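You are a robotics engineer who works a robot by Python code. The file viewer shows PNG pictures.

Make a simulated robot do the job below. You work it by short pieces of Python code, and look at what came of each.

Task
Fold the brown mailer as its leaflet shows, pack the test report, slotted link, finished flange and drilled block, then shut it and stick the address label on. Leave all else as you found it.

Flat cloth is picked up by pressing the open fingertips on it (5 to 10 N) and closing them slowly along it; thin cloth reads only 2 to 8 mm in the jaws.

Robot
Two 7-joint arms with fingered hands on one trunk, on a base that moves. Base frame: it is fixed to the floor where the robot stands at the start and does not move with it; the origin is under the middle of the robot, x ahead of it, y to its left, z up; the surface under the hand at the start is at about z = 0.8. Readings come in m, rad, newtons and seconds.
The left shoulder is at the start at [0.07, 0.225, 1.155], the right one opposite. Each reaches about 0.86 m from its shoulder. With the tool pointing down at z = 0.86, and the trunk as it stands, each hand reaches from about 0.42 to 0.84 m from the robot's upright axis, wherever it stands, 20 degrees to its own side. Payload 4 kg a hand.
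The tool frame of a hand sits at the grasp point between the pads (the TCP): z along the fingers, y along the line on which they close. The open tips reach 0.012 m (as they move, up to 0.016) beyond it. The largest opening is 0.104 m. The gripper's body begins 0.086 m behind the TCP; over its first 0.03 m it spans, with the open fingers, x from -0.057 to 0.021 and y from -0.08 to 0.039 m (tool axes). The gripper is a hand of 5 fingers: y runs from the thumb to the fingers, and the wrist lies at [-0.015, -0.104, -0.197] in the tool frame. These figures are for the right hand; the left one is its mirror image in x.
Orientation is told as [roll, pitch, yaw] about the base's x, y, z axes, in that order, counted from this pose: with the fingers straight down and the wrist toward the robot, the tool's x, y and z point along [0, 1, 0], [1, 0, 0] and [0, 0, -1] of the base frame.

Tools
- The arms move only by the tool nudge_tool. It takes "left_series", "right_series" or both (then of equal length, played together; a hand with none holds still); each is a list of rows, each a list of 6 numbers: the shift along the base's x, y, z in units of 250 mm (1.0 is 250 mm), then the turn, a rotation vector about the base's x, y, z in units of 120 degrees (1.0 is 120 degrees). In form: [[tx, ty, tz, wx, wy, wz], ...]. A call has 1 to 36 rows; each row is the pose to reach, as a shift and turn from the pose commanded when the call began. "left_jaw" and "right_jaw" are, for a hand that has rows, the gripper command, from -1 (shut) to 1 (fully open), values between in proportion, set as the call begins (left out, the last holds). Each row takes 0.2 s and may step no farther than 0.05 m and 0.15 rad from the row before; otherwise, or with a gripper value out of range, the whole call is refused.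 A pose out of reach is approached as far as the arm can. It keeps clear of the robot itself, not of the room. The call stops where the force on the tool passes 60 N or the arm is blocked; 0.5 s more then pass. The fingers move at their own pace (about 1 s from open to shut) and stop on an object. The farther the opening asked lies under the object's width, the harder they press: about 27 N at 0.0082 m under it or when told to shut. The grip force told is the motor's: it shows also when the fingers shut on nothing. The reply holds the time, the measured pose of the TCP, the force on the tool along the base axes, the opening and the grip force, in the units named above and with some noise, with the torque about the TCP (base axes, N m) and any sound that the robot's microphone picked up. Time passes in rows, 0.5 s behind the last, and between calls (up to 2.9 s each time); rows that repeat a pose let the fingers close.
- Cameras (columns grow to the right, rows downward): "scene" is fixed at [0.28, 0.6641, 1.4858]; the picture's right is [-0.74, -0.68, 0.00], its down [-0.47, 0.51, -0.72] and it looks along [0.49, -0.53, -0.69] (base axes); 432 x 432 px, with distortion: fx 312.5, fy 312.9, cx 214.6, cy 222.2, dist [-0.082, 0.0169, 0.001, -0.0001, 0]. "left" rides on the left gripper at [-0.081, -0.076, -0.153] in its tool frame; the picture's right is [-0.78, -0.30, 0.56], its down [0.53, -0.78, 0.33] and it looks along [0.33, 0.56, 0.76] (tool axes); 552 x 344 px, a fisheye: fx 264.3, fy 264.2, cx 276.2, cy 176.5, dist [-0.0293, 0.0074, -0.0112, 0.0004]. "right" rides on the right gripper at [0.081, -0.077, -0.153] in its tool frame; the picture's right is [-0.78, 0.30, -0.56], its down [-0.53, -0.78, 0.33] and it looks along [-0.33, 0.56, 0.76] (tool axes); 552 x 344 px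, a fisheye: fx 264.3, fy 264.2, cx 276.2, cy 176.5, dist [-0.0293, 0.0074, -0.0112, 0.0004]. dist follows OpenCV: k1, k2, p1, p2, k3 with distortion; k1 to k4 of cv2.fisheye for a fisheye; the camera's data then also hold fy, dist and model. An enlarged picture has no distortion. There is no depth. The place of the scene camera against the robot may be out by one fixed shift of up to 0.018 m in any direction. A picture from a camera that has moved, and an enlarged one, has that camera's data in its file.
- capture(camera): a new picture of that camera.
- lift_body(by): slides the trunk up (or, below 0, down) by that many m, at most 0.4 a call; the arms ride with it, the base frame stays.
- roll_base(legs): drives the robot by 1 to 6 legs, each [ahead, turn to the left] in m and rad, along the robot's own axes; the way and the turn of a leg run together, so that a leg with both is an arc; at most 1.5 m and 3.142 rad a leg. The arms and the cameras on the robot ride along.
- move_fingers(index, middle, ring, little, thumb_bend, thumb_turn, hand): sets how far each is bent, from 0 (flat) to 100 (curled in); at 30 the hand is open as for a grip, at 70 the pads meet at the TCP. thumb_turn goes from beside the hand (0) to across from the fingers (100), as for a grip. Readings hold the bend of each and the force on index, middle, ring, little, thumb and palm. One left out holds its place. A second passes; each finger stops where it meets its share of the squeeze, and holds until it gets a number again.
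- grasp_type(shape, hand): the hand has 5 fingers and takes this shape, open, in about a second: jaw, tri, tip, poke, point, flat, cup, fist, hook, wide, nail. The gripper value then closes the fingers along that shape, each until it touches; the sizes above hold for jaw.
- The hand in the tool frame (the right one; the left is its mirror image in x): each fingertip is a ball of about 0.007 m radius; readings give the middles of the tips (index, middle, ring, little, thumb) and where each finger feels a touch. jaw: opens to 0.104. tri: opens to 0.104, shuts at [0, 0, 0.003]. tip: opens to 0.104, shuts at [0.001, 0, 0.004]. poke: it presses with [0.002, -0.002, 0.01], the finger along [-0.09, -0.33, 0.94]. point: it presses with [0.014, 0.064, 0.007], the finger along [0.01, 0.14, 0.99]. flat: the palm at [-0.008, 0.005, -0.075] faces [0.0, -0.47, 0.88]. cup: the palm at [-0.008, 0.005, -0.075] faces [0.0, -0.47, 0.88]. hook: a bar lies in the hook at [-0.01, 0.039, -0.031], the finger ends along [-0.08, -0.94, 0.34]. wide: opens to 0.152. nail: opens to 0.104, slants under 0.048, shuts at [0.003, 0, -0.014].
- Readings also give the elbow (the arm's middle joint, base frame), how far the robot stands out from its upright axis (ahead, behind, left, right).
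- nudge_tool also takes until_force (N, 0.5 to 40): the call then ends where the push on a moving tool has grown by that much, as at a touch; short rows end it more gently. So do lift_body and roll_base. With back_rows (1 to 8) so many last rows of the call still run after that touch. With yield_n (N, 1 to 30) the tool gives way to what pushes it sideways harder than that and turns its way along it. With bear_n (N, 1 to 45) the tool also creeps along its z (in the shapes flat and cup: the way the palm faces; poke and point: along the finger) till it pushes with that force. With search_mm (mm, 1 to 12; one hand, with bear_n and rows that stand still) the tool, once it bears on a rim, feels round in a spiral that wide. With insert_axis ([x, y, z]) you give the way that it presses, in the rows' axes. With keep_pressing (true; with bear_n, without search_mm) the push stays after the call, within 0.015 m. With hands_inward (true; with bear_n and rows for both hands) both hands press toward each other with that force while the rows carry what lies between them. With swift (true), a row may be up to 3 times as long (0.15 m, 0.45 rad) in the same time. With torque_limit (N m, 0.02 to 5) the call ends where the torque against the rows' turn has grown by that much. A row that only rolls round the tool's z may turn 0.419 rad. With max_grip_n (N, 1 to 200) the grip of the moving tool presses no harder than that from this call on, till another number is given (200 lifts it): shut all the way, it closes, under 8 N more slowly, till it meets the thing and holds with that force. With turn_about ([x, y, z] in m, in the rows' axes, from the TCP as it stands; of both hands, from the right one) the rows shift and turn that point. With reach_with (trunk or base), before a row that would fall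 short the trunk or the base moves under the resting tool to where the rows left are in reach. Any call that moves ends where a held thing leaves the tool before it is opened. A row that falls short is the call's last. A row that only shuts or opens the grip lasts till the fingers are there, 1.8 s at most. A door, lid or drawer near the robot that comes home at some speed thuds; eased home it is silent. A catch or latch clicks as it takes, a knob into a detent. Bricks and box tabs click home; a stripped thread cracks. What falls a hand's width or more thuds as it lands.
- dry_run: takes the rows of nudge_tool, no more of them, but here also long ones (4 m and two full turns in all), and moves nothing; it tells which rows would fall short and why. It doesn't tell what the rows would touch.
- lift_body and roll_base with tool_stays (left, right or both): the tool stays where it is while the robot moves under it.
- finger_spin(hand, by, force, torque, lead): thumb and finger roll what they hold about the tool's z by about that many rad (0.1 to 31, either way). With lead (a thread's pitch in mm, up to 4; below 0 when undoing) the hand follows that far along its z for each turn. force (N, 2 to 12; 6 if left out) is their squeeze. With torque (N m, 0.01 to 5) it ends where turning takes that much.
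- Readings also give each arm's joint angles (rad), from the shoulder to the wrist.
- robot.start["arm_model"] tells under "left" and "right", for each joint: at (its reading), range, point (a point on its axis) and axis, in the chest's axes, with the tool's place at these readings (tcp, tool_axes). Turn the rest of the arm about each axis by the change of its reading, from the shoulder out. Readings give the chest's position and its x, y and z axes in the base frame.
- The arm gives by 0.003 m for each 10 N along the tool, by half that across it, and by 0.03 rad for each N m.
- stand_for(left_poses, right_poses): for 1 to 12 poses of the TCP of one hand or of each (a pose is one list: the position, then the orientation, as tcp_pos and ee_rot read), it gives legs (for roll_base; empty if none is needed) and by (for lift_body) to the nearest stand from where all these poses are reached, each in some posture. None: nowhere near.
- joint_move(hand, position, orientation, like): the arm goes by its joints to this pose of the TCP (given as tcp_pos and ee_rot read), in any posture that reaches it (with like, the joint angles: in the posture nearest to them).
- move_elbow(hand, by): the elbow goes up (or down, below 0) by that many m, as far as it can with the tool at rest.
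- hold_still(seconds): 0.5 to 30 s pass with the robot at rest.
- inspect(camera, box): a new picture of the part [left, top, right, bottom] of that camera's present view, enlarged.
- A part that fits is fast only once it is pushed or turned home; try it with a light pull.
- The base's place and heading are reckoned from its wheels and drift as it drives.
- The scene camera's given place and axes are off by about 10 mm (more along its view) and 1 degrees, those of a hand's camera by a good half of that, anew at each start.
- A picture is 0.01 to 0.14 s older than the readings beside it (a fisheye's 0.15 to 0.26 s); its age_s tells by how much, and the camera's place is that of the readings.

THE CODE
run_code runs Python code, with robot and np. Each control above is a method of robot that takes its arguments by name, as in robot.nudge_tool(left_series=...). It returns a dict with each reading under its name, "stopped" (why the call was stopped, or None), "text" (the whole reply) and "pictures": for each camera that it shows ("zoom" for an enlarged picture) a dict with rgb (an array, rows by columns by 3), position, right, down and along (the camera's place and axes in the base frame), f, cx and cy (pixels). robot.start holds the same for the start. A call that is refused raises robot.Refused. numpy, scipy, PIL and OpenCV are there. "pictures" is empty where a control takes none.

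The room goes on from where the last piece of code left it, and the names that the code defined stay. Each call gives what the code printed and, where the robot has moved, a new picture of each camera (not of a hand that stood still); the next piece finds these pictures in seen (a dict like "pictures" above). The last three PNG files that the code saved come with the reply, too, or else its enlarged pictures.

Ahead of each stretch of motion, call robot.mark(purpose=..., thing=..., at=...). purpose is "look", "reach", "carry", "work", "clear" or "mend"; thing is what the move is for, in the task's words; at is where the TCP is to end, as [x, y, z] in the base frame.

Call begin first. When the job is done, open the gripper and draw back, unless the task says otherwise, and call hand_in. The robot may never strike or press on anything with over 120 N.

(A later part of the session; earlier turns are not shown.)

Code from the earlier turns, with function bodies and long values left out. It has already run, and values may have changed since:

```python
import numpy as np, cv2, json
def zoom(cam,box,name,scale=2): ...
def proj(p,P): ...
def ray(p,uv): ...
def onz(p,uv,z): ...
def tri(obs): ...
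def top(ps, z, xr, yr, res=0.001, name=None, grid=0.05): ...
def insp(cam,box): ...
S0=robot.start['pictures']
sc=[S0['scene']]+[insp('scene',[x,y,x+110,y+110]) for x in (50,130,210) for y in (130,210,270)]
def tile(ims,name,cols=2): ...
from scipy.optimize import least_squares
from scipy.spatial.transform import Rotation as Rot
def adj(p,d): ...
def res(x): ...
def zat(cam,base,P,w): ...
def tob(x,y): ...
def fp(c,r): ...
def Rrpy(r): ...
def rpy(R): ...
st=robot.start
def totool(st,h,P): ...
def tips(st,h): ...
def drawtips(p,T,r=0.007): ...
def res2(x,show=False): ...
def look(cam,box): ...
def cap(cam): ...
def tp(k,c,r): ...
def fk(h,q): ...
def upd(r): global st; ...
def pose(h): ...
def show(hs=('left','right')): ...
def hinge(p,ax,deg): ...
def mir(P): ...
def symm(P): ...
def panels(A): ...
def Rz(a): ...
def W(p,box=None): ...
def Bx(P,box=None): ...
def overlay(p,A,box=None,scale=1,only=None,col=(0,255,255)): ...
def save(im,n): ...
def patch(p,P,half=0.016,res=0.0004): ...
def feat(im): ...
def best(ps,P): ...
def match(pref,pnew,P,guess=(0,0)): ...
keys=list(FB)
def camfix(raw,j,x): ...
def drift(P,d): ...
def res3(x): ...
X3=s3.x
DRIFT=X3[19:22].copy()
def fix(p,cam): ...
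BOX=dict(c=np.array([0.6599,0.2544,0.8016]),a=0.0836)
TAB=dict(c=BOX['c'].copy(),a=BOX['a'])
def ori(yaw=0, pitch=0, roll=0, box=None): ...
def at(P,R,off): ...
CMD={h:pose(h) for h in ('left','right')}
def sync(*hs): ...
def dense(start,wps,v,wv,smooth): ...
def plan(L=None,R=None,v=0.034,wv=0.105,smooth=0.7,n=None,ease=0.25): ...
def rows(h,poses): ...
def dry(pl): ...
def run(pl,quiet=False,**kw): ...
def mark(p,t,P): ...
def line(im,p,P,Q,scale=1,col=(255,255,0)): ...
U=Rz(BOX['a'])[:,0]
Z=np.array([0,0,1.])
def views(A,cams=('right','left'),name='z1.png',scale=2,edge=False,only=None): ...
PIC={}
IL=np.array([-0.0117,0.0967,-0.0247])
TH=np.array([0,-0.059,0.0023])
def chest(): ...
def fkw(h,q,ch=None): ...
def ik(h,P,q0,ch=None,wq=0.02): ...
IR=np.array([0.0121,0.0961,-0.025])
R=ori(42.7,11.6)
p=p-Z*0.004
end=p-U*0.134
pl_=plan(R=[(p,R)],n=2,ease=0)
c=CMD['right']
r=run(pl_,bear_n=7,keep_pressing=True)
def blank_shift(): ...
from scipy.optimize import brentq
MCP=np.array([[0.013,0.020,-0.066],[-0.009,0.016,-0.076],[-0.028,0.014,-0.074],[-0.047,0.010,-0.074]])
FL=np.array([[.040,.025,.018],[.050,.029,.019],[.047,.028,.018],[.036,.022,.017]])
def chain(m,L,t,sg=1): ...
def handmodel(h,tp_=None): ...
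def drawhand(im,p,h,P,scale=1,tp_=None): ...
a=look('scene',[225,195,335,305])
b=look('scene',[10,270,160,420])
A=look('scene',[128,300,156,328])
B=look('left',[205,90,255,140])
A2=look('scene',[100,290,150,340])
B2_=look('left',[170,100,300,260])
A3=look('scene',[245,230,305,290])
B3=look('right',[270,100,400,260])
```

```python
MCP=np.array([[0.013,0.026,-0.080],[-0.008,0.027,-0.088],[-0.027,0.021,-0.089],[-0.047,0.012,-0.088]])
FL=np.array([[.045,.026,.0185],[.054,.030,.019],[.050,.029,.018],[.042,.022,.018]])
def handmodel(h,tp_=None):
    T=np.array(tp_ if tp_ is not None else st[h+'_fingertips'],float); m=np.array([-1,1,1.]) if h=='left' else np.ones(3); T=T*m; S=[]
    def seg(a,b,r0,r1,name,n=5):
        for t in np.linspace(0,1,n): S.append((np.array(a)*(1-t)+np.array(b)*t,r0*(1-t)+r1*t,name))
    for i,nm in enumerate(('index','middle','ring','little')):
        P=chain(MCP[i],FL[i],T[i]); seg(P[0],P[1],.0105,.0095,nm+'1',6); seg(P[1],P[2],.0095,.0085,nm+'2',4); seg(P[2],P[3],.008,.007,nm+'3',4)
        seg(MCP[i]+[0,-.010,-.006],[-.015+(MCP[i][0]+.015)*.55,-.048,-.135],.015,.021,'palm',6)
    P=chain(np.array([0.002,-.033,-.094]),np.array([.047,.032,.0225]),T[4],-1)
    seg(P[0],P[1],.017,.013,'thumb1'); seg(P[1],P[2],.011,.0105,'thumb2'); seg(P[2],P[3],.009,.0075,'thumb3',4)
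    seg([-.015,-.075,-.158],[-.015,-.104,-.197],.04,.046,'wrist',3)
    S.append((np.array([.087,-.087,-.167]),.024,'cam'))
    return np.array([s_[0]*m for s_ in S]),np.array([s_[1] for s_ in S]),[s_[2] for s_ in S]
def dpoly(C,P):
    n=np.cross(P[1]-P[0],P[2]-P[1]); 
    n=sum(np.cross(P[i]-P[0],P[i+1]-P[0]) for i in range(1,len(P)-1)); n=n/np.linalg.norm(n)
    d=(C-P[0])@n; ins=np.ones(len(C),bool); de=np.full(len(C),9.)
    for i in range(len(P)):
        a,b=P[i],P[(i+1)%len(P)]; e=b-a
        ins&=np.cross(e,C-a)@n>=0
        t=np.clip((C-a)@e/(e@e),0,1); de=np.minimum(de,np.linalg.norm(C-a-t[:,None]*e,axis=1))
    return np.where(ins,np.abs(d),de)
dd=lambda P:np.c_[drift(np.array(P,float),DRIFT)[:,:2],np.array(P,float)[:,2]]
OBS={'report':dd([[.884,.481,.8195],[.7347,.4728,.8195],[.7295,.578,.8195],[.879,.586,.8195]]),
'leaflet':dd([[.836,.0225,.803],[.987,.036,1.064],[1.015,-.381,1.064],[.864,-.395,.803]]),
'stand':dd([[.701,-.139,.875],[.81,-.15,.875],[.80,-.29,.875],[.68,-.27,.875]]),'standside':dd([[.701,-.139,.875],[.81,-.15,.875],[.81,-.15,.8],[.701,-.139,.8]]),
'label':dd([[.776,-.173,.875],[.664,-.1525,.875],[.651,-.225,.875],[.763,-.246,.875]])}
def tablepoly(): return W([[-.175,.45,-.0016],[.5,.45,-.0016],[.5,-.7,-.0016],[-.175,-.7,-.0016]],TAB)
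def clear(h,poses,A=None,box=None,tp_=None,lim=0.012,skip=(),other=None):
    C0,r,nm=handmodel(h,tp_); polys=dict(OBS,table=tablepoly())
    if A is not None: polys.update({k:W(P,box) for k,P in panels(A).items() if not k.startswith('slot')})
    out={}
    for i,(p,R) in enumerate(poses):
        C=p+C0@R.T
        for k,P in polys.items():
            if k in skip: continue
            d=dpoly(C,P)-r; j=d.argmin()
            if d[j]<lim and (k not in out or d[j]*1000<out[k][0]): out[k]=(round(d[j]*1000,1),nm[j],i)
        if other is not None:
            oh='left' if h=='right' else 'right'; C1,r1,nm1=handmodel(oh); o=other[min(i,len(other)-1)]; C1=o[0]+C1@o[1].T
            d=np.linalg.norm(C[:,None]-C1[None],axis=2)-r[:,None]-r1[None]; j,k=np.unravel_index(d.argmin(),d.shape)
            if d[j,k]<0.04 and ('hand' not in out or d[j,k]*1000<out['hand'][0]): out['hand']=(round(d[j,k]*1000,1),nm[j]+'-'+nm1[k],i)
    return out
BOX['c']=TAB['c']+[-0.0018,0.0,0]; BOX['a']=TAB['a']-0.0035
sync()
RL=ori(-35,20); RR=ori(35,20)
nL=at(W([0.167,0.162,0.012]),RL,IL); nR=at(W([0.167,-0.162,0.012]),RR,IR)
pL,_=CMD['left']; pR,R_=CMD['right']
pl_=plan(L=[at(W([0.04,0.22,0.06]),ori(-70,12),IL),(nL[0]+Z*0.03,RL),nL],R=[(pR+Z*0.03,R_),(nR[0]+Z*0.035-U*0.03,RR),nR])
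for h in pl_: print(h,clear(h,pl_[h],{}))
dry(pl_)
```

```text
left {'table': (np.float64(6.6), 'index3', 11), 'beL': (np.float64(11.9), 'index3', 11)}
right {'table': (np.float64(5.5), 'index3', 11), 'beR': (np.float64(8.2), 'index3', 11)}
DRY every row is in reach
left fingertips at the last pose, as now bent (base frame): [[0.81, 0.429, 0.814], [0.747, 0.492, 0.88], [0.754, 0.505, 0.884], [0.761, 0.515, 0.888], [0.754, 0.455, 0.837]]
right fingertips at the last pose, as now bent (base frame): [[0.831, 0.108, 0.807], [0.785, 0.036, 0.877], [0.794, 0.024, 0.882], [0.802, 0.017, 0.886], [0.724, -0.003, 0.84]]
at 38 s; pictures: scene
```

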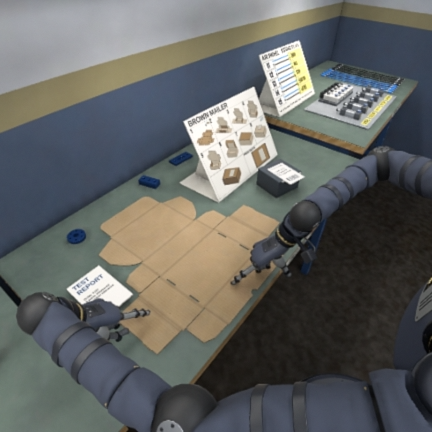

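```python
mark('reach','brown mailer',nL[0])
run(pl_)
for h in ('left','right'): print(h,Bx(tips(st,h))[0].round(4),st[h+'_fingertips'][0])
views({})
```

```text
NOTE ["left joints allow a turn about the tool's z of: [0.349, -1.745]", "right joints allow a turn about the tool's z of: [1.396, 0.0]"]
t 40.5 stopped None
left [0.7312, 0.4906, 0.8235] [ -0.3  19.9 -30.4] F [0.3, -0.3, 0.2] T [0.01, -0.01, 0.01] ff [0.0, 0.0, 0.0, 0.1, 0.0, 0.0] op 0.0511 q [1.115, 0.349, -0.714, 0.747, 0.904, -1.393, -0.408]
right [0.7655, 0.0346, 0.819] [ 0.3 21.1 40.4] F [0.6, 0.3, -0.4] T [-0.04, 0.01, -0.01] ff [0.0, 0.0, 0.0, 0.0, 0.1, 0.0] op 0.144 q [1.351, 0.253, -1.414, 0.517, 1.497, -1.183, -0.429]
left [0.1666 0.1632 0.0123] [-0.0117, 0.0967, -0.0247]
right [ 0.1639 -0.1611  0.0051] [0.0106, 0.0971, -0.0243]
at 40 s; pictures: scene, right, left, z1.png
```

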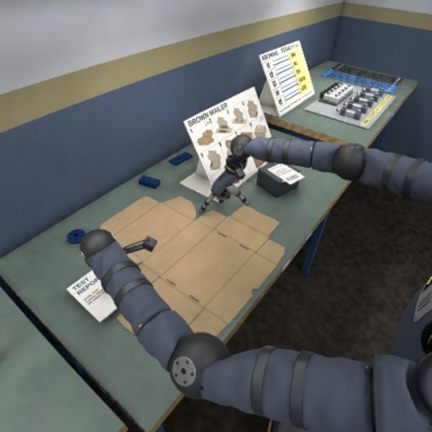

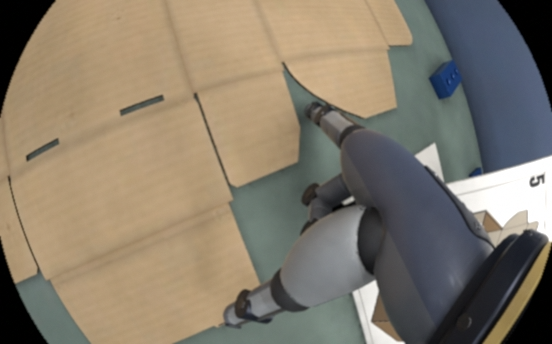

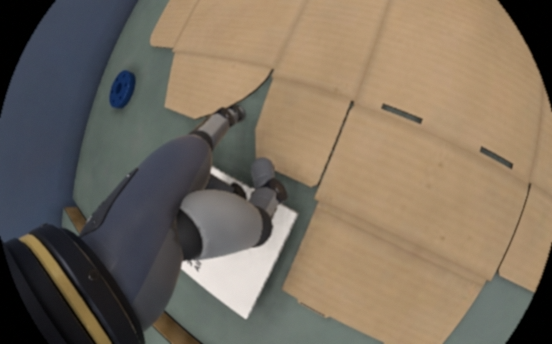

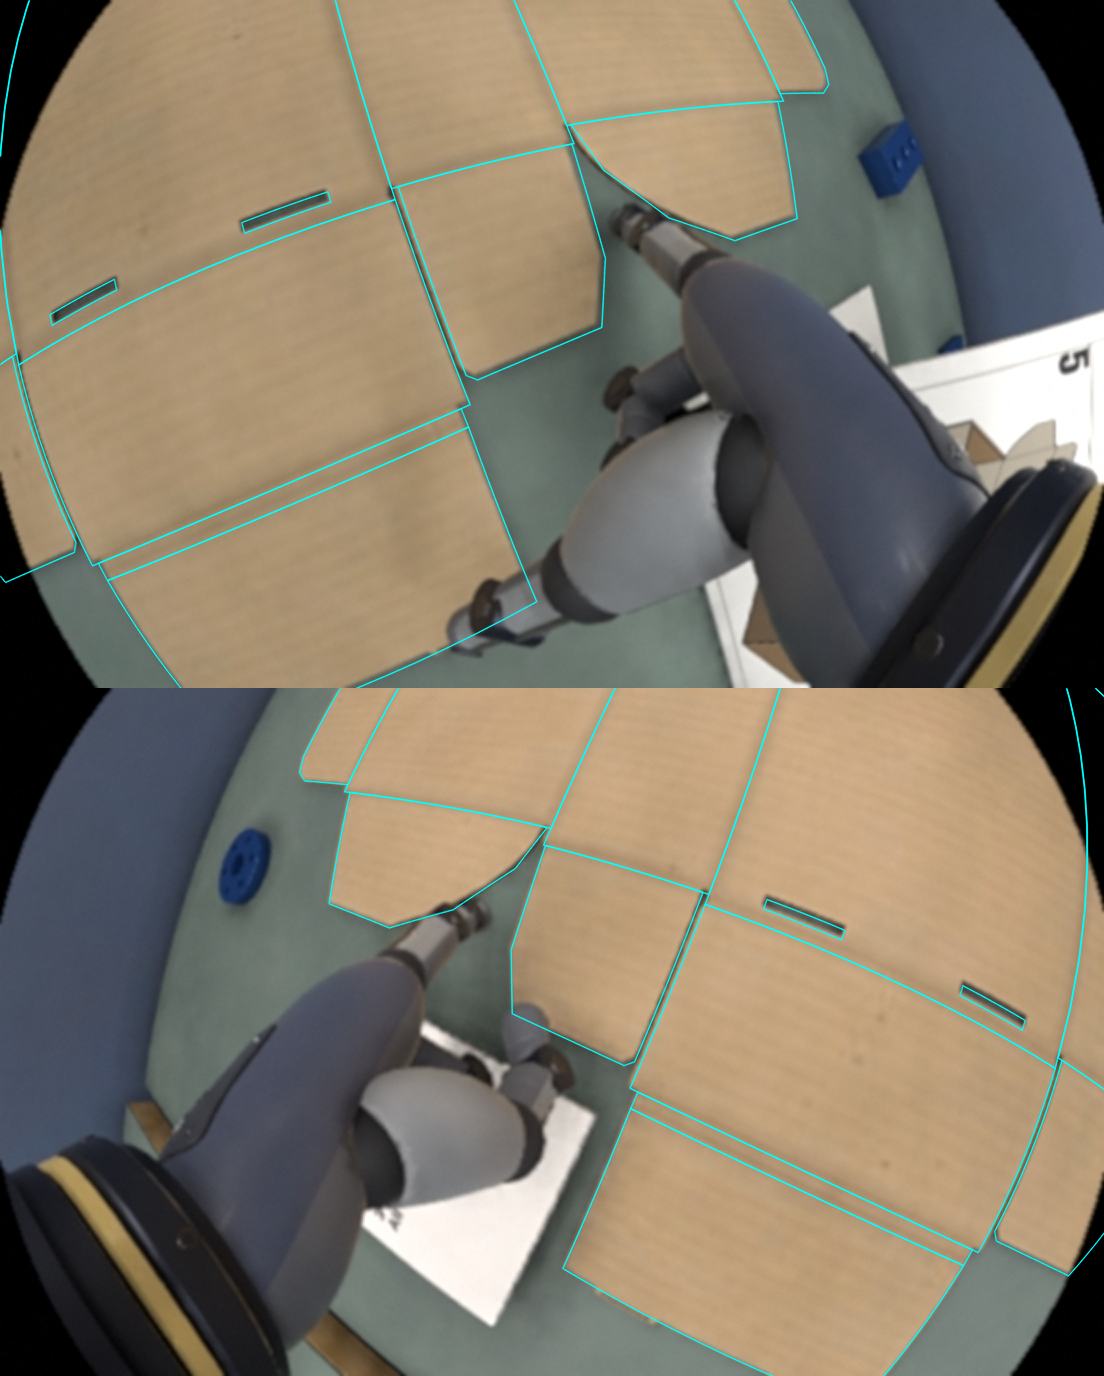

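```python
WR={'left':np.array([0.015,-0.104,-0.197]),'right':np.array([-0.015,-0.104,-0.197])}
def loaded(h):
    return max(st[h+'_finger forces'])>0.35 or np.linalg.norm(st[h+'_ft_force'])>2.2
def estcmd(h,Rc):
    p,R=pose(h); Fv=np.array(st[h+'_ft_force'])
    return (p+R@WR[h]-Rc@WR[h]-0.00015*Fv,Rc)
def run(pl,quiet=False,**kw):
    n=len(next(iter(pl.values())))
    for i in range(0,n,36):
        part={h:p[i:i+36] for h,p in pl.items()}
        r=upd(robot.nudge_tool(**{h+'_series':rows(h,p) for h,p in part.items()},**kw))
        for h,p in part.items():
            m=pose(h); e=m[0]-p[-1][0]; ea=Rot.from_matrix(m[1]@p[-1][1].T).magnitude()
            if (np.linalg.norm(e)>0.003 or ea>0.02): print(h,'off by',e.round(4),round(ea,3))
            if r['stopped']: CMD[h]=m
            elif 'bear_n' in kw: CMD[h]=estcmd(h,p[-1][1])
            elif not loaded(h) and (np.linalg.norm(e)>0.002 or ea>0.015): CMD[h]=m
            else: CMD[h]=p[-1]
        extra=[l for l in r['text'].split('\n') if not l.startswith(('time','left','right','trunk','robot x','stands','chest'))]
        if extra: print('NOTE',extra)
        if r['stopped']: break
    if not quiet: show(list(pl))
    return r
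def tipw(h,i=0,box=None): return Bx(tips(st,h),box)[i].round(4)
sync()
TB=dict(c=TAB['c'].copy(),a=TAB['a'])
uE=0.1567-0.132-0.002
Lp=[at(W([0.165,0.162,0.004],TB),RL,IL)]*2; Rp=[at(W([0.164,-0.162,0.0035],TB),RR,IR)]*2
Lp[0]=at(W([0.166,0.162,0.007],TB),RL,IL)
N=14
for k in range(1,N+1):
    t=k/N; s_=0.4*t+0.6*(0.5-0.5*np.cos(np.pi*t)); u=0.1645+(uE-0.1645)*s_
    Lp.append(at(W([u,0.162,0.004],TB),ori(-35-55*s_**1.3,20),IL)); Rp.append(at(W([u,-0.162,0.0035],TB),RR,IR))
pl_={'left':Lp,'right':Rp}
for h in pl_: print(clear(h,pl_[h]))
r=dry(pl_)
if 'every row is in reach' in r['text']:
    mark('work','brown mailer',Rp[-1][0])
    r=run(pl_,bear_n=2.5)
    print(tipw('left',0,TB),tipw('right',0,TB),r.get('left_touch'),r.get('right_touch'))
    BOX=dict(c=TAB['c']-U*0.132,a=TAB['a']); views({},edge=True)
```

```text
{'table': (np.float64(-1.4), 'index3', 1), 'report': (np.float64(9.0), 'thumb3', 5)}
{'table': (np.float64(-2.9), 'index3', 0)}
DRY every row is in reach
left fingertips at the last pose, as now bent (base frame): [[0.668, 0.417, 0.805], [0.683, 0.504, 0.872], [0.698, 0.507, 0.877], [0.71, 0.506, 0.88], [0.657, 0.478, 0.829]]
right fingertips at the last pose, as now bent (base frame): [[0.699, 0.094, 0.806], [0.646, 0.023, 0.873], [0.655, 0.011, 0.878], [0.663, 0.004, 0.882], [0.585, -0.014, 0.834]]
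right off by [ 0.0011 -0.0007  0.003 ] 0.004
t 44.2 stopped None
left [0.6726, 0.5164, 0.8179] [  0.5  19.3 -85.3] F [1.0, 0.7, 3.7] T [-0.34, 0.01, 0.11] ff [4.0, 0.0, 0.0, 0.0, 0.0, 0.0] op 0.0496 q [1.031, 0.487, -0.731, 0.935, 1.157, -1.604, -1.314]
right [0.6287, 0.0218, 0.8175] [-0.2 19.8 39.5] F [0.2, -1.0, 0.3] T [0.0, -0.04, 0.0] ff [0.3, 0.0, 0.1, 0.1, 0.1, 0.0] op 0.1437 q [1.248, 0.752, -1.445, 1.525, 1.3, -1.169, 0.134]
[0.0191 0.1628 0.0067] [ 0.0238 -0.1625  0.007 ] [[-0.0151, 0.0965, -0.0189], None, None, None, None] [[0.0117, 0.0979, -0.019], None, None, None, None]
at 44 s; pictures: scene, right, left, z1.png
```

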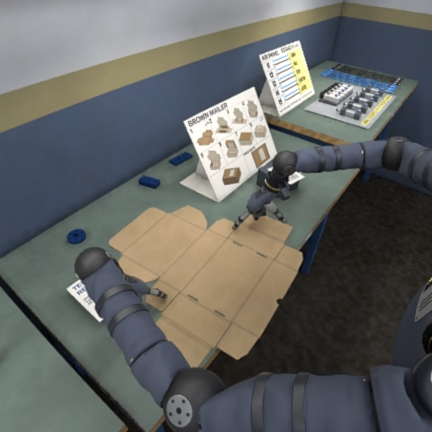

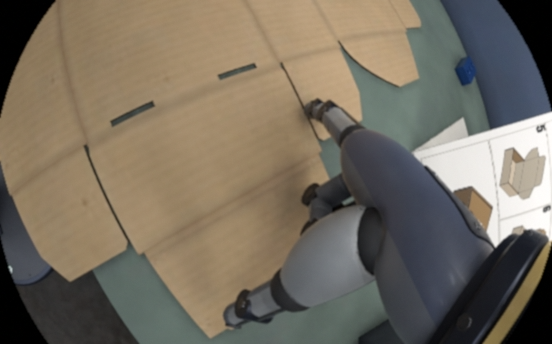

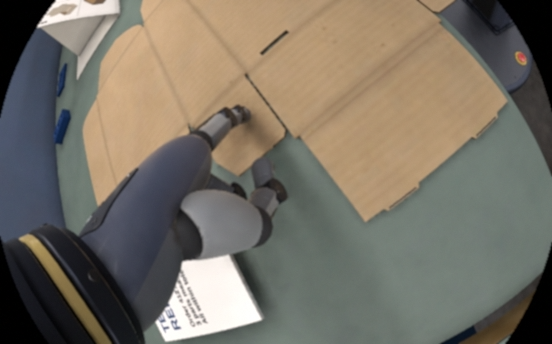

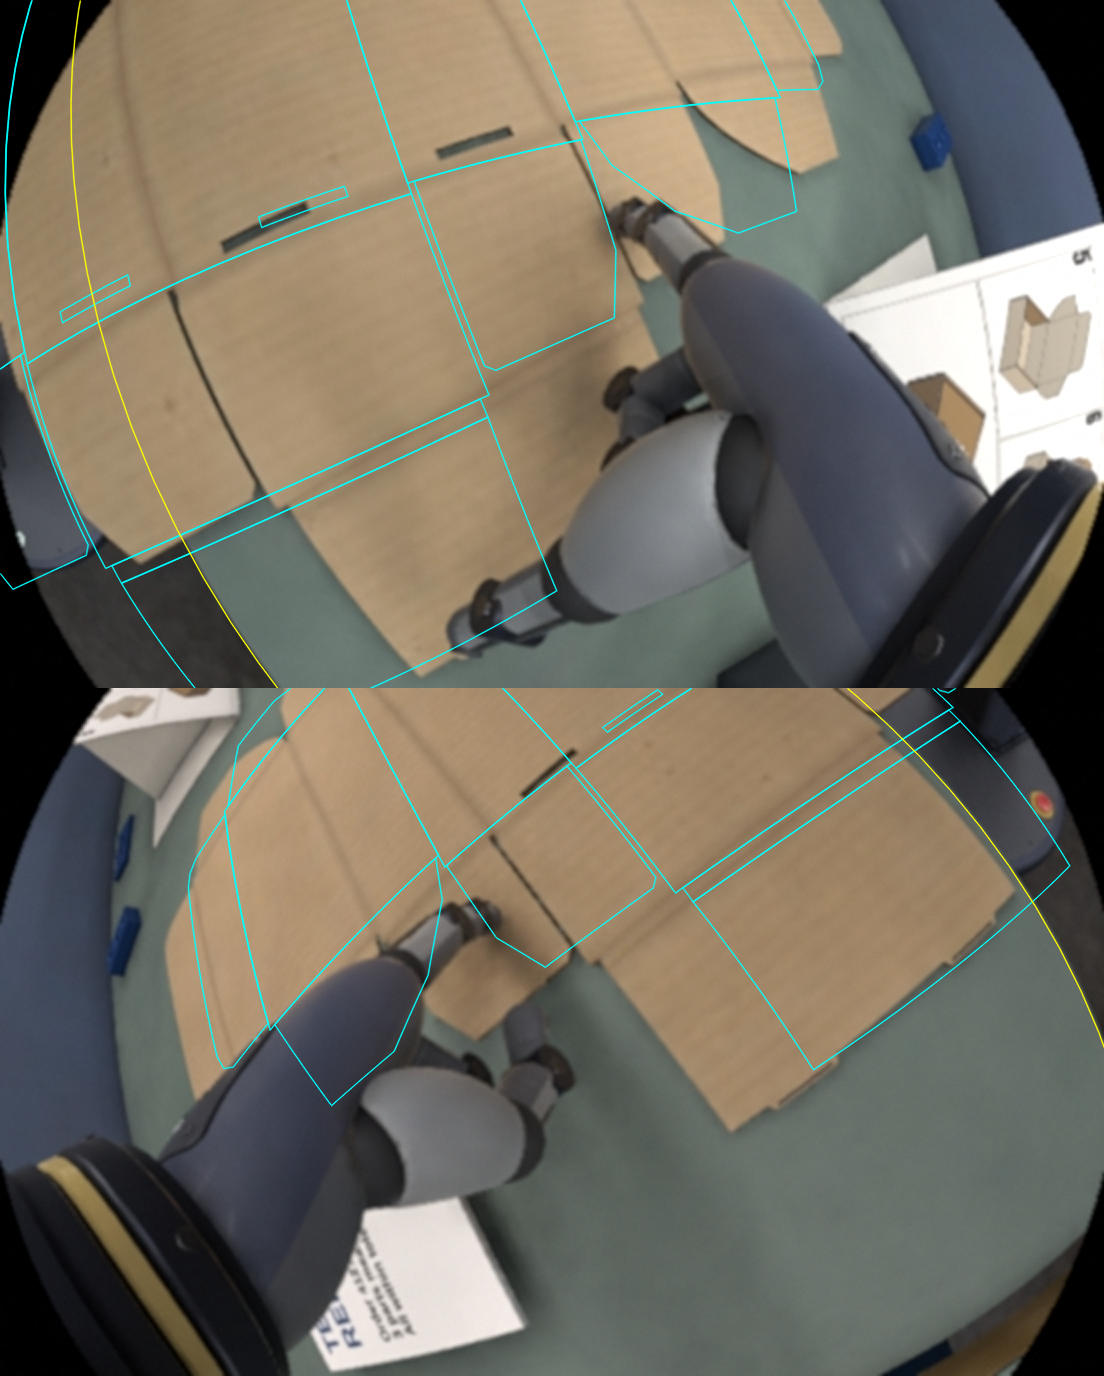

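```python
def px(u,v,s=2): return ((u+.5)/s-.5,(v+.5)/s-.5)
def fitflat(obs,box):
    P=np.array([onz(p,uv,0.8016)[:2] for p,uv,_ in obs]); M=np.array([m for _,_,m in obs])
    f=least_squares(lambda y:(M@Rz(y[2])[:2,:2].T+y[:2]-P).ravel(),[*box['c'][:2],box['a']])
    print('res mm',(f.fun*1000).round(1)); return dict(c=np.array([*f.x[:2],0.8016]),a=f.x[2])
pr,pl=PIC['right'],PIC['left']
BOX=fitflat([(pr,px(266,226),(-.042,-.117)),(pr,px(475,143),(.042,-.117)),(pr,px(420,677),(-.0735,-.2842)),(pl,px(548,85),(.042,.117)),(pl,px(731,444),(.0735,.2842)),(pl,px(1015,201),(-.0735,.2842))],BOX)
print(BOX,Bx(BOX['c'],TAB),np.degrees(BOX['a']-TAB['a']))
print(tipw('left'),tipw('right'))
views({},cams=('scene',),edge=True,scale=3)
```

```text
res mm [-0.6 -1.4  0.5 -1.  -0.1 -0.5  0.3  1.6 -0.7  1.   0.5  0.3]
{'c': array([0.58753564, 0.24766382, 0.8016    ]), 'a': np.float64(0.16520975970661309)} [-0.07267412 -0.00067003  0.        ] 4.675894798265734
[0.1048 0.1554 0.0067] [ 0.0829 -0.1691  0.007 ]
at 44 s; pictures: z1.png
```

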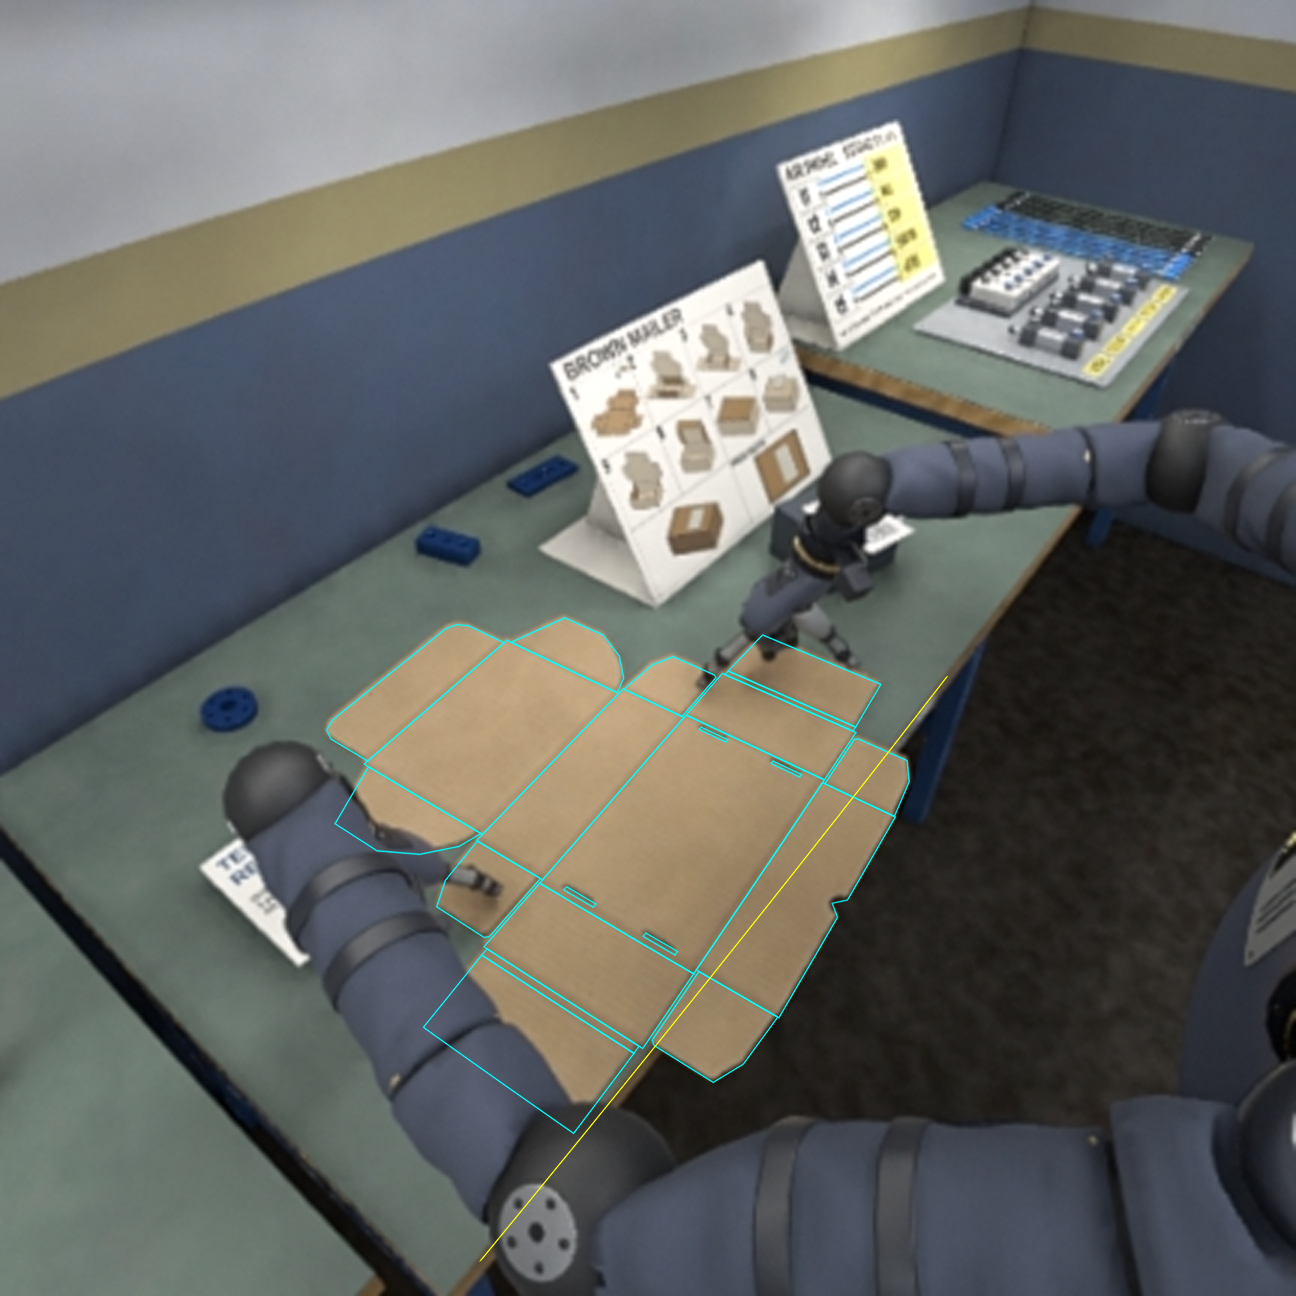

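```python
RL=ori(-80,20,box=TB); RR=ori(35,20,box=TB)
nL=at(W([0.166,0.163,0.006]),RL,IL); nR=at(W([0.166,-0.163,0.006]),RR,IR)
mark('mend','brown mailer',nR[0])
pl_=plan(L=[(CMD['left'][0]+Z*0.016+U*0.005,CMD['left'][1]),(nL[0]+Z*0.016,RL),nL],R=[(CMD['right'][0]+Z*0.016+U*0.005,RR),(nR[0]+Z*0.016,RR),nR],v=0.02,smooth=0.4)
print(clear('left',pl_['left']))
r=dry(pl_)
if 'every row is in reach' in r['text']:
    run(pl_); print(tipw('left'),tipw('right'))
    r=run({h:[(CMD[h][0]-Z*0.003,CMD[h][1])]+[(CMD[h][0]-Z*0.005,CMD[h][1])]*2 for h in ('left','right')},bear_n=6,keep_pressing=True)
    print(tipw('left'),tipw('right'),r.get('left_touch'),r.get('right_touch'))
```

```text
{'table': (np.float64(-0.3), 'index3', 5)}
DRY every row is in reach
left fingertips at the last pose, as now bent (base frame): [[0.723, 0.434, 0.806], [0.725, 0.523, 0.872], [0.739, 0.528, 0.877], [0.751, 0.529, 0.881], [0.704, 0.493, 0.829]]
right fingertips at the last pose, as now bent (base frame): [[0.78, 0.114, 0.809], [0.728, 0.043, 0.875], [0.737, 0.031, 0.881], [0.745, 0.024, 0.885], [0.667, 0.006, 0.837]]
left off by [ 0.0028 -0.0023 -0.001 ] 0.006
t 46.0 stopped None
left [0.7132, 0.5325, 0.8165] [  0.1  19.8 -75.5] F [-0.2, 0.0, 0.7] T [-0.01, -0.02, 0.05] ff [0.3, 0.0, 0.0, 0.0, 0.1, 0.0] op 0.0504 q [1.18, 0.361, -0.737, 0.55, 1.096, -1.506, -1.347]
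right [0.7108, 0.0419, 0.8176] [ 0.  20.  39.6] F [-0.1, -0.2, -0.1] T [-0.02, -0.01, 0.01] ff [0.0, 0.0, 0.1, 0.0, 0.1, 0.1] op 0.1461 q [1.281, 0.499, -1.398, 1.065, 1.361, -1.182, -0.098]
[0.168  0.1618 0.0053] [ 0.1692 -0.1615  0.0078]
right off by [0.0012 0.0001 0.    ] 0.024
t 47.1 stopped None
left [0.7112, 0.531, 0.8119] [  0.3  19.  -75.6] F [0.0, -2.4, 5.4] T [-0.52, -0.1, 0.0] ff [4.9, 0.1, 0.1, 0.0, 0.0, 0.1] op 0.0528 q [1.173, 0.358, -0.73, 0.532, 1.103, -1.491, -1.363]
right [0.7111, 0.0417, 0.812] [-0.1 18.7 39.5] F [-0.1, -0.4, 5.9] T [0.46, -0.4, -0.04] ff [6.0, 0.0, 0.0, 0.0, 0.0, 0.0] op 0.1435 q [1.264, 0.51, -1.391, 1.077, 1.354, -1.148, -0.099]
[0.1655 0.1571 0.0036] [ 0.1676 -0.164   0.0027] [[-0.0116, 0.1003, -0.0227], None, None, None, None] [[0.0122, 0.0981, -0.0203], None, None, None, None]
at 47 s; pictures: scene, right, left
```

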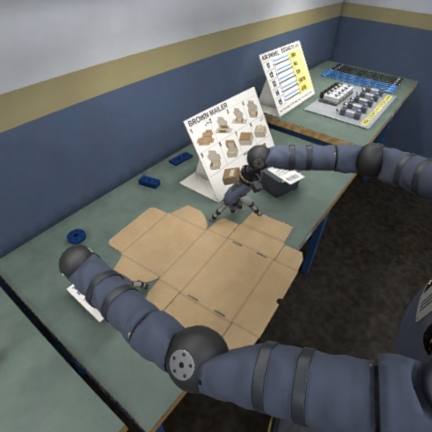

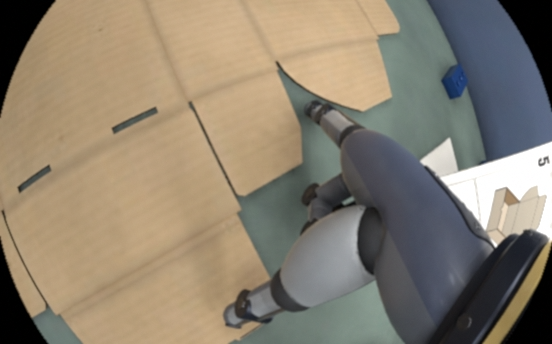

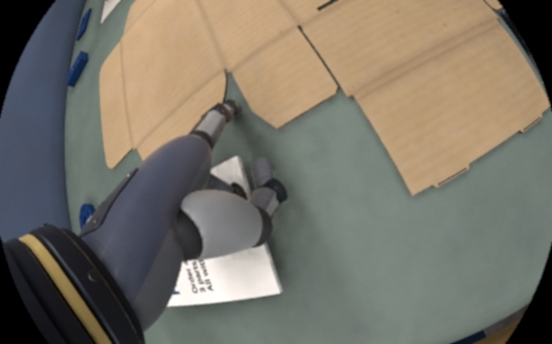

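```python
out={}
for h,sg,I_ in (('left',1,IL),('right',-1,IR)):
    t=tipw(h,0,TB); d=np.array([0.0215-t[0],sg*0.160-t[1],0]); print(h,t,d)
    out[h]=[(CMD[h][0]+Rz(TB['a'])@d,CMD[h][1])]
mark('work','brown mailer',out['right'][0][0])
r=run(plan(L=out['left'],R=out['right'],v=0.008,ease=0.5),bear_n=6)
print(tipw('left',0,TB),tipw('right',0,TB),r.get('left_touch'),r.get('right_touch'))
BOX=dict(c=TAB['c']-U*0.132,a=TAB['a']); views({},edge=True)
```

```text
left [0.0794 0.1694 0.0036] [-0.0579 -0.0094  0.    ]
right [ 0.1078 -0.1504  0.0027] [-0.0863 -0.0096  0.    ]
left off by [ 0.0026 -0.0021  0.    ] 0.023
right off by [0.0032 0.0019 0.0028] 0.011
t 49.8 stopped None
left [0.6555, 0.5178, 0.8107] [  0.2  18.6 -75.2] F [-1.0, -3.5, 9.4] T [-0.97, -0.14, -0.16] ff [9.4, 0.1, 0.0, 0.1, 0.0, 0.0] op 0.0527 q [0.942, 0.539, -0.681, 1.07, 1.138, -1.571, -1.105]
right [0.6249, 0.0239, 0.8132] [-0.1 19.4 39.8] F [0.0, -0.3, 2.4] T [0.16, -0.15, 0.05] ff [2.2, 0.0, 0.0, 0.0, 0.1, 0.0] op 0.1451 q [1.201, 0.754, -1.398, 1.539, 1.264, -1.175, 0.136]
[0.0196 0.1608 0.0022] [ 0.027  -0.1657  0.0038] [[-0.0152, 0.099, -0.0227], None, None, None, None] [[0.0036, 0.1003, -0.0226], None, None, None, None]
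at 50 s; pictures: scene, right, left, z1.png
```

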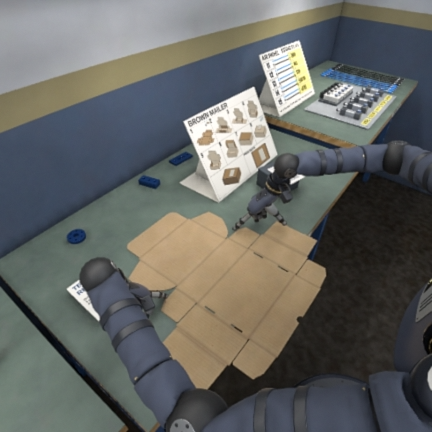

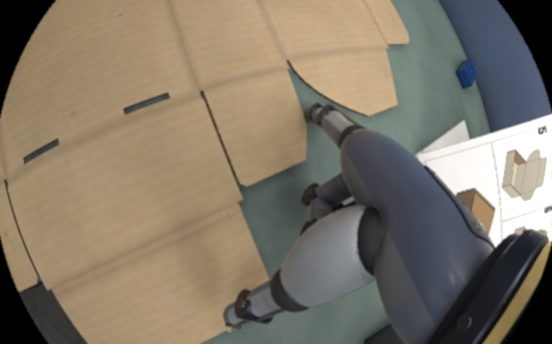

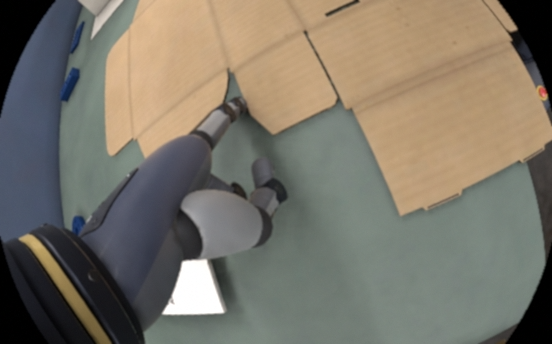

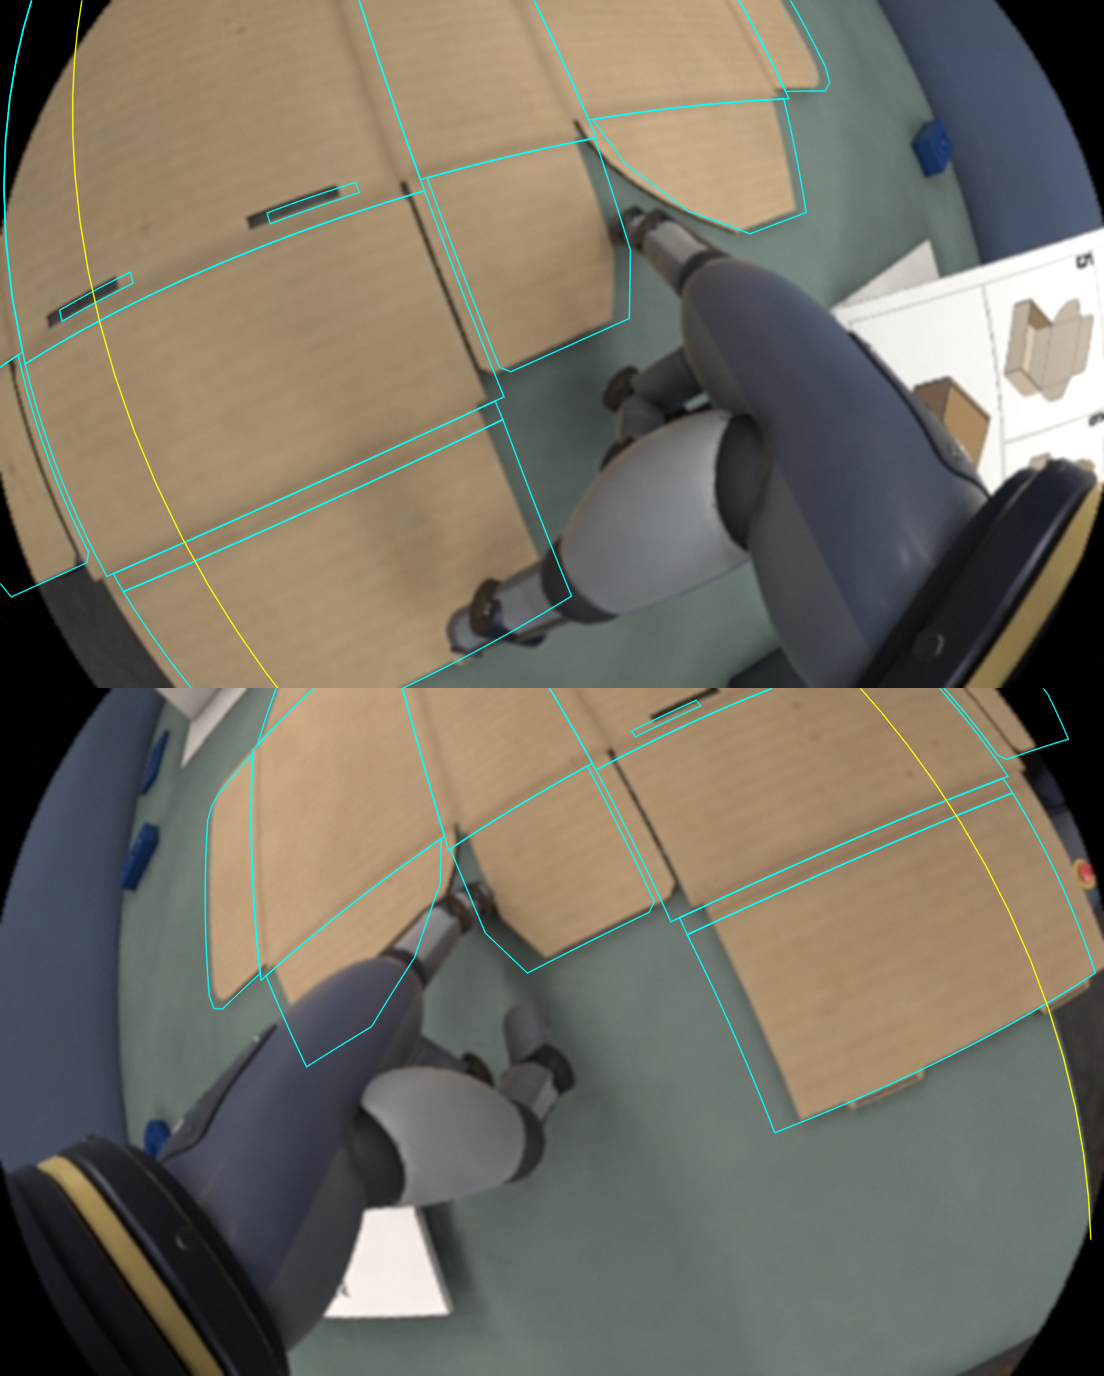

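```python
pr,pl=PIC['right'],PIC['left']
BOX=fitflat([(pr,px(84,303),(-.042,-.117)),(pr,px(293,206),(.042,-.117)),(pr,px(795,209),(.2806,-.1813)),(pr,px(612,321),(.1395,-.195)),(pl,px(546,268),(.1395,.195)),(pl,px(801,430),(.0735,.2842)),(pl,px(685,15),(.042,.117))],BOX)
print(BOX,Bx(BOX['c'],TAB),np.degrees(BOX['a']-TAB['a']))
UE=lambda v:Bx(W([-0.175,v,0],TAB))[0]
print('edge u',UE(0.25),UE(-0.25))
print(tipw('left'),tipw('right'))
Rh=ori(43,10.5)
hold=at(W([0.039,0.014,0.007+0.005]),Rh,IR); print(Bx(hold[0]+Rh@TH))
Rl=ori(-92,5)
preL=at(W([0.166,0.215,0.012]),Rl,IL)
pl_=plan(L=[at(W([0.166,0.17,0.014]),ori(-82,18),IL),preL],R=[(CMD['right'][0]+Z*0.028,CMD['right'][1]),(hold[0]+Z*0.018,Rh),hold],v=0.028)
for h in pl_: print(h,clear(h,pl_[h][1:],{}))
dry(pl_)
```

```text
res mm [-2.8 -1.2 -0.7 -1.5  2.7 -2.   1.  -1.3 -0.5  2.7 -0.8  0.8  1.3  2.4]
{'c': array([0.51987485, 0.24172125, 0.8016    ]), 'a': np.float64(0.09207892004791751)} [-0.14059483 -0.000942    0.        ] 0.4858063335745355
edge u -0.032276238514127954 -0.03651564774099915
[0.1615 0.1604 0.0022] [ 0.1662 -0.1662  0.0038]
[-0.06791984 -0.10224903  0.01342187]
left {'table': (np.float64(4.5), 'index3', 0), 'beL': (np.float64(7.0), 'index3', 0)}
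right {'table': (np.float64(7.5), 'index3', 7), 'base': (np.float64(5.9), 'index3', 7), 'f': (np.float64(10.2), 'thumb3', 7)}
DRY every row is in reach
left fingertips at the last pose, as now bent (base frame): [[0.664, 0.468, 0.811], [0.682, 0.571, 0.852], [0.697, 0.574, 0.856], [0.709, 0.574, 0.86], [0.656, 0.535, 0.816]]
right fingertips at the last pose, as now bent (base frame): [[0.568, 0.257, 0.814], [0.513, 0.175, 0.864], [0.524, 0.165, 0.869], [0.532, 0.158, 0.873], [0.464, 0.135, 0.815]]
at 50 s; pictures: scene
```

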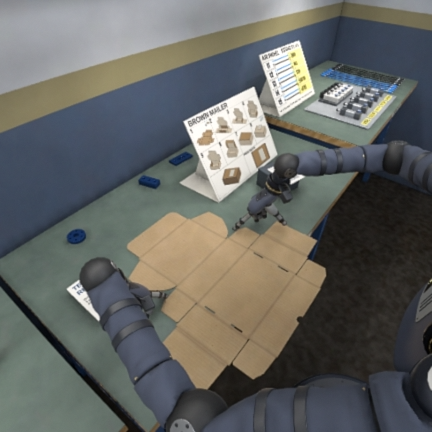

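```python
hold=at(W([0.042,0.014,0.007+0.004]),Rh,IR)
mark('reach','brown mailer',hold[0])
pl_=plan(L=[at(W([0.166,0.17,0.014]),ori(-82,18),IL),preL],R=[(CMD['right'][0]+Z*0.028,CMD['right'][1]),(hold[0]+Z*0.018,Rh),hold],v=0.028)
run(pl_)
print(tipw('left'),tipw('right'),tipw('right',4))
views({},edge=True)
```

```text
left off by [ 0.0008 -0.0022 -0.0038] 0.005
right off by [-0.      0.0031 -0.0016] 0.004
t 52.1 stopped None
left [0.6723, 0.5679, 0.7936] [  0.2   5.2 -86.7] F [-0.1, -0.1, 0.9] T [0.02, 0.0, 0.01] ff [0.1, 0.0, 0.1, 0.0, 0.0, 0.1] op 0.0515 q [1.07, 0.487, -0.602, 0.557, 1.302, -1.593, -1.695]
right [0.5035, 0.1806, 0.8039] [-0.2 10.6 48.2] F [0.0, 0.1, 0.0] T [0.0, 0.0, 0.0] ff [0.0, 0.1, 0.1, 0.0, 0.0, 0.0] op 0.1435 q [1.089, 0.609, -1.466, 1.974, 0.883, -1.173, 0.599]
[0.1657 0.2129 0.0083] [0.0422 0.0161 0.009 ] [-0.0658 -0.0995  0.0114]
at 52 s; pictures: scene, right, left, z1.png
```

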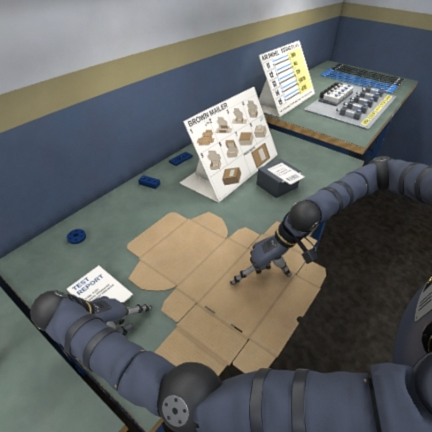

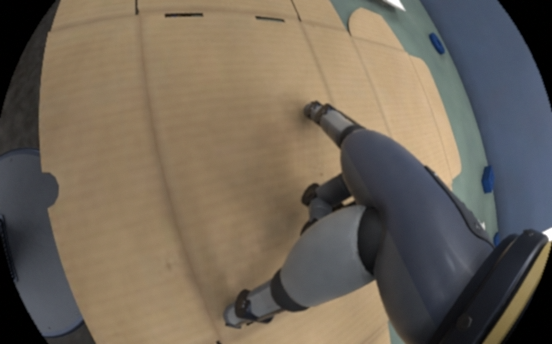

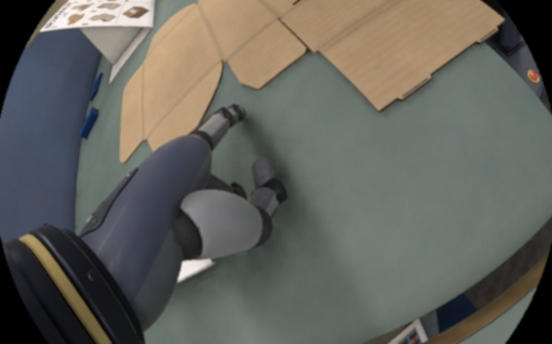

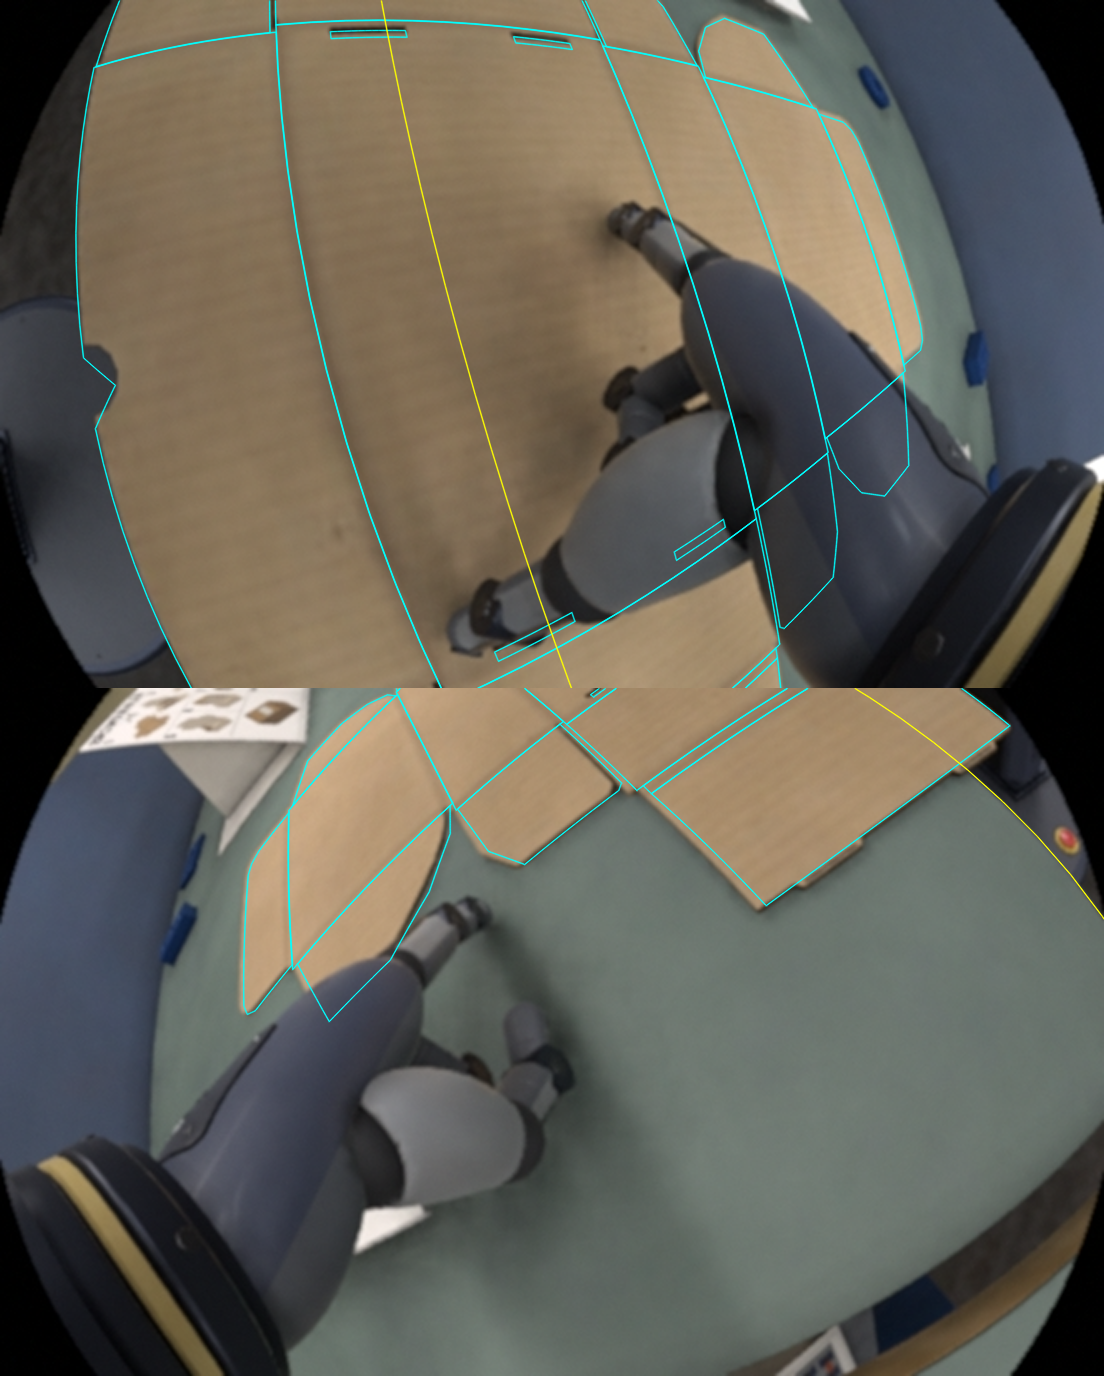

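```python
U=Rz(BOX['a'])[:,0]; V=Rz(BOX['a'])[:,1]
def rot_about(P,c,ax,deg):
    R=Rot.from_rotvec(np.array(ax)*np.radians(deg)).as_matrix(); return (c+R@(P[0]-c),R@P[1])
E0=W([-0.0345,0,-0.0016]); H0=CMD['right']
H1=(H0[0]-Z*0.0045,H0[1])
poses=[]
for a in (2,5,8.5,12,15.5,18.5,21,22):
    poses.append(rot_about((H0[0]-Z*0.0045*min(1,a/6),H0[1]),E0,V,-a))
mark('work','brown mailer',poses[-1][0])
r=dry({'right':poses})
r=run({'right':poses}); print(tipw('right'),tipw('right',4),r.get('right_touch'))
views(None,cams=('left','scene'))
```

```text
DRY every row is in reach
right fingertips at the last pose, as now bent (base frame): [[0.556, 0.26, 0.835], [0.493, 0.173, 0.862], [0.501, 0.162, 0.871], [0.507, 0.155, 0.878], [0.466, 0.135, 0.797]]
right off by [ 0.0025 -0.0025  0.0017] 0.003
t 54.2 stopped None
right [0.5053, 0.178, 0.8059] [-15.   -5.6  47.4] F [0.7, -1.7, 4.7] T [-0.17, 0.15, 0.07] ff [0.0, 0.0, 0.1, 0.1, 3.5, 0.1] op 0.1419 q [0.97, 0.663, -1.532, 2.173, 0.291, -1.183, 0.787]
[0.0364 0.0149 0.0349] [-0.0676 -0.0959 -0.0043] [None, None, None, None, [0.0082, -0.0564, 0.007]]
at 54 s; pictures: scene, right, z1.png
```

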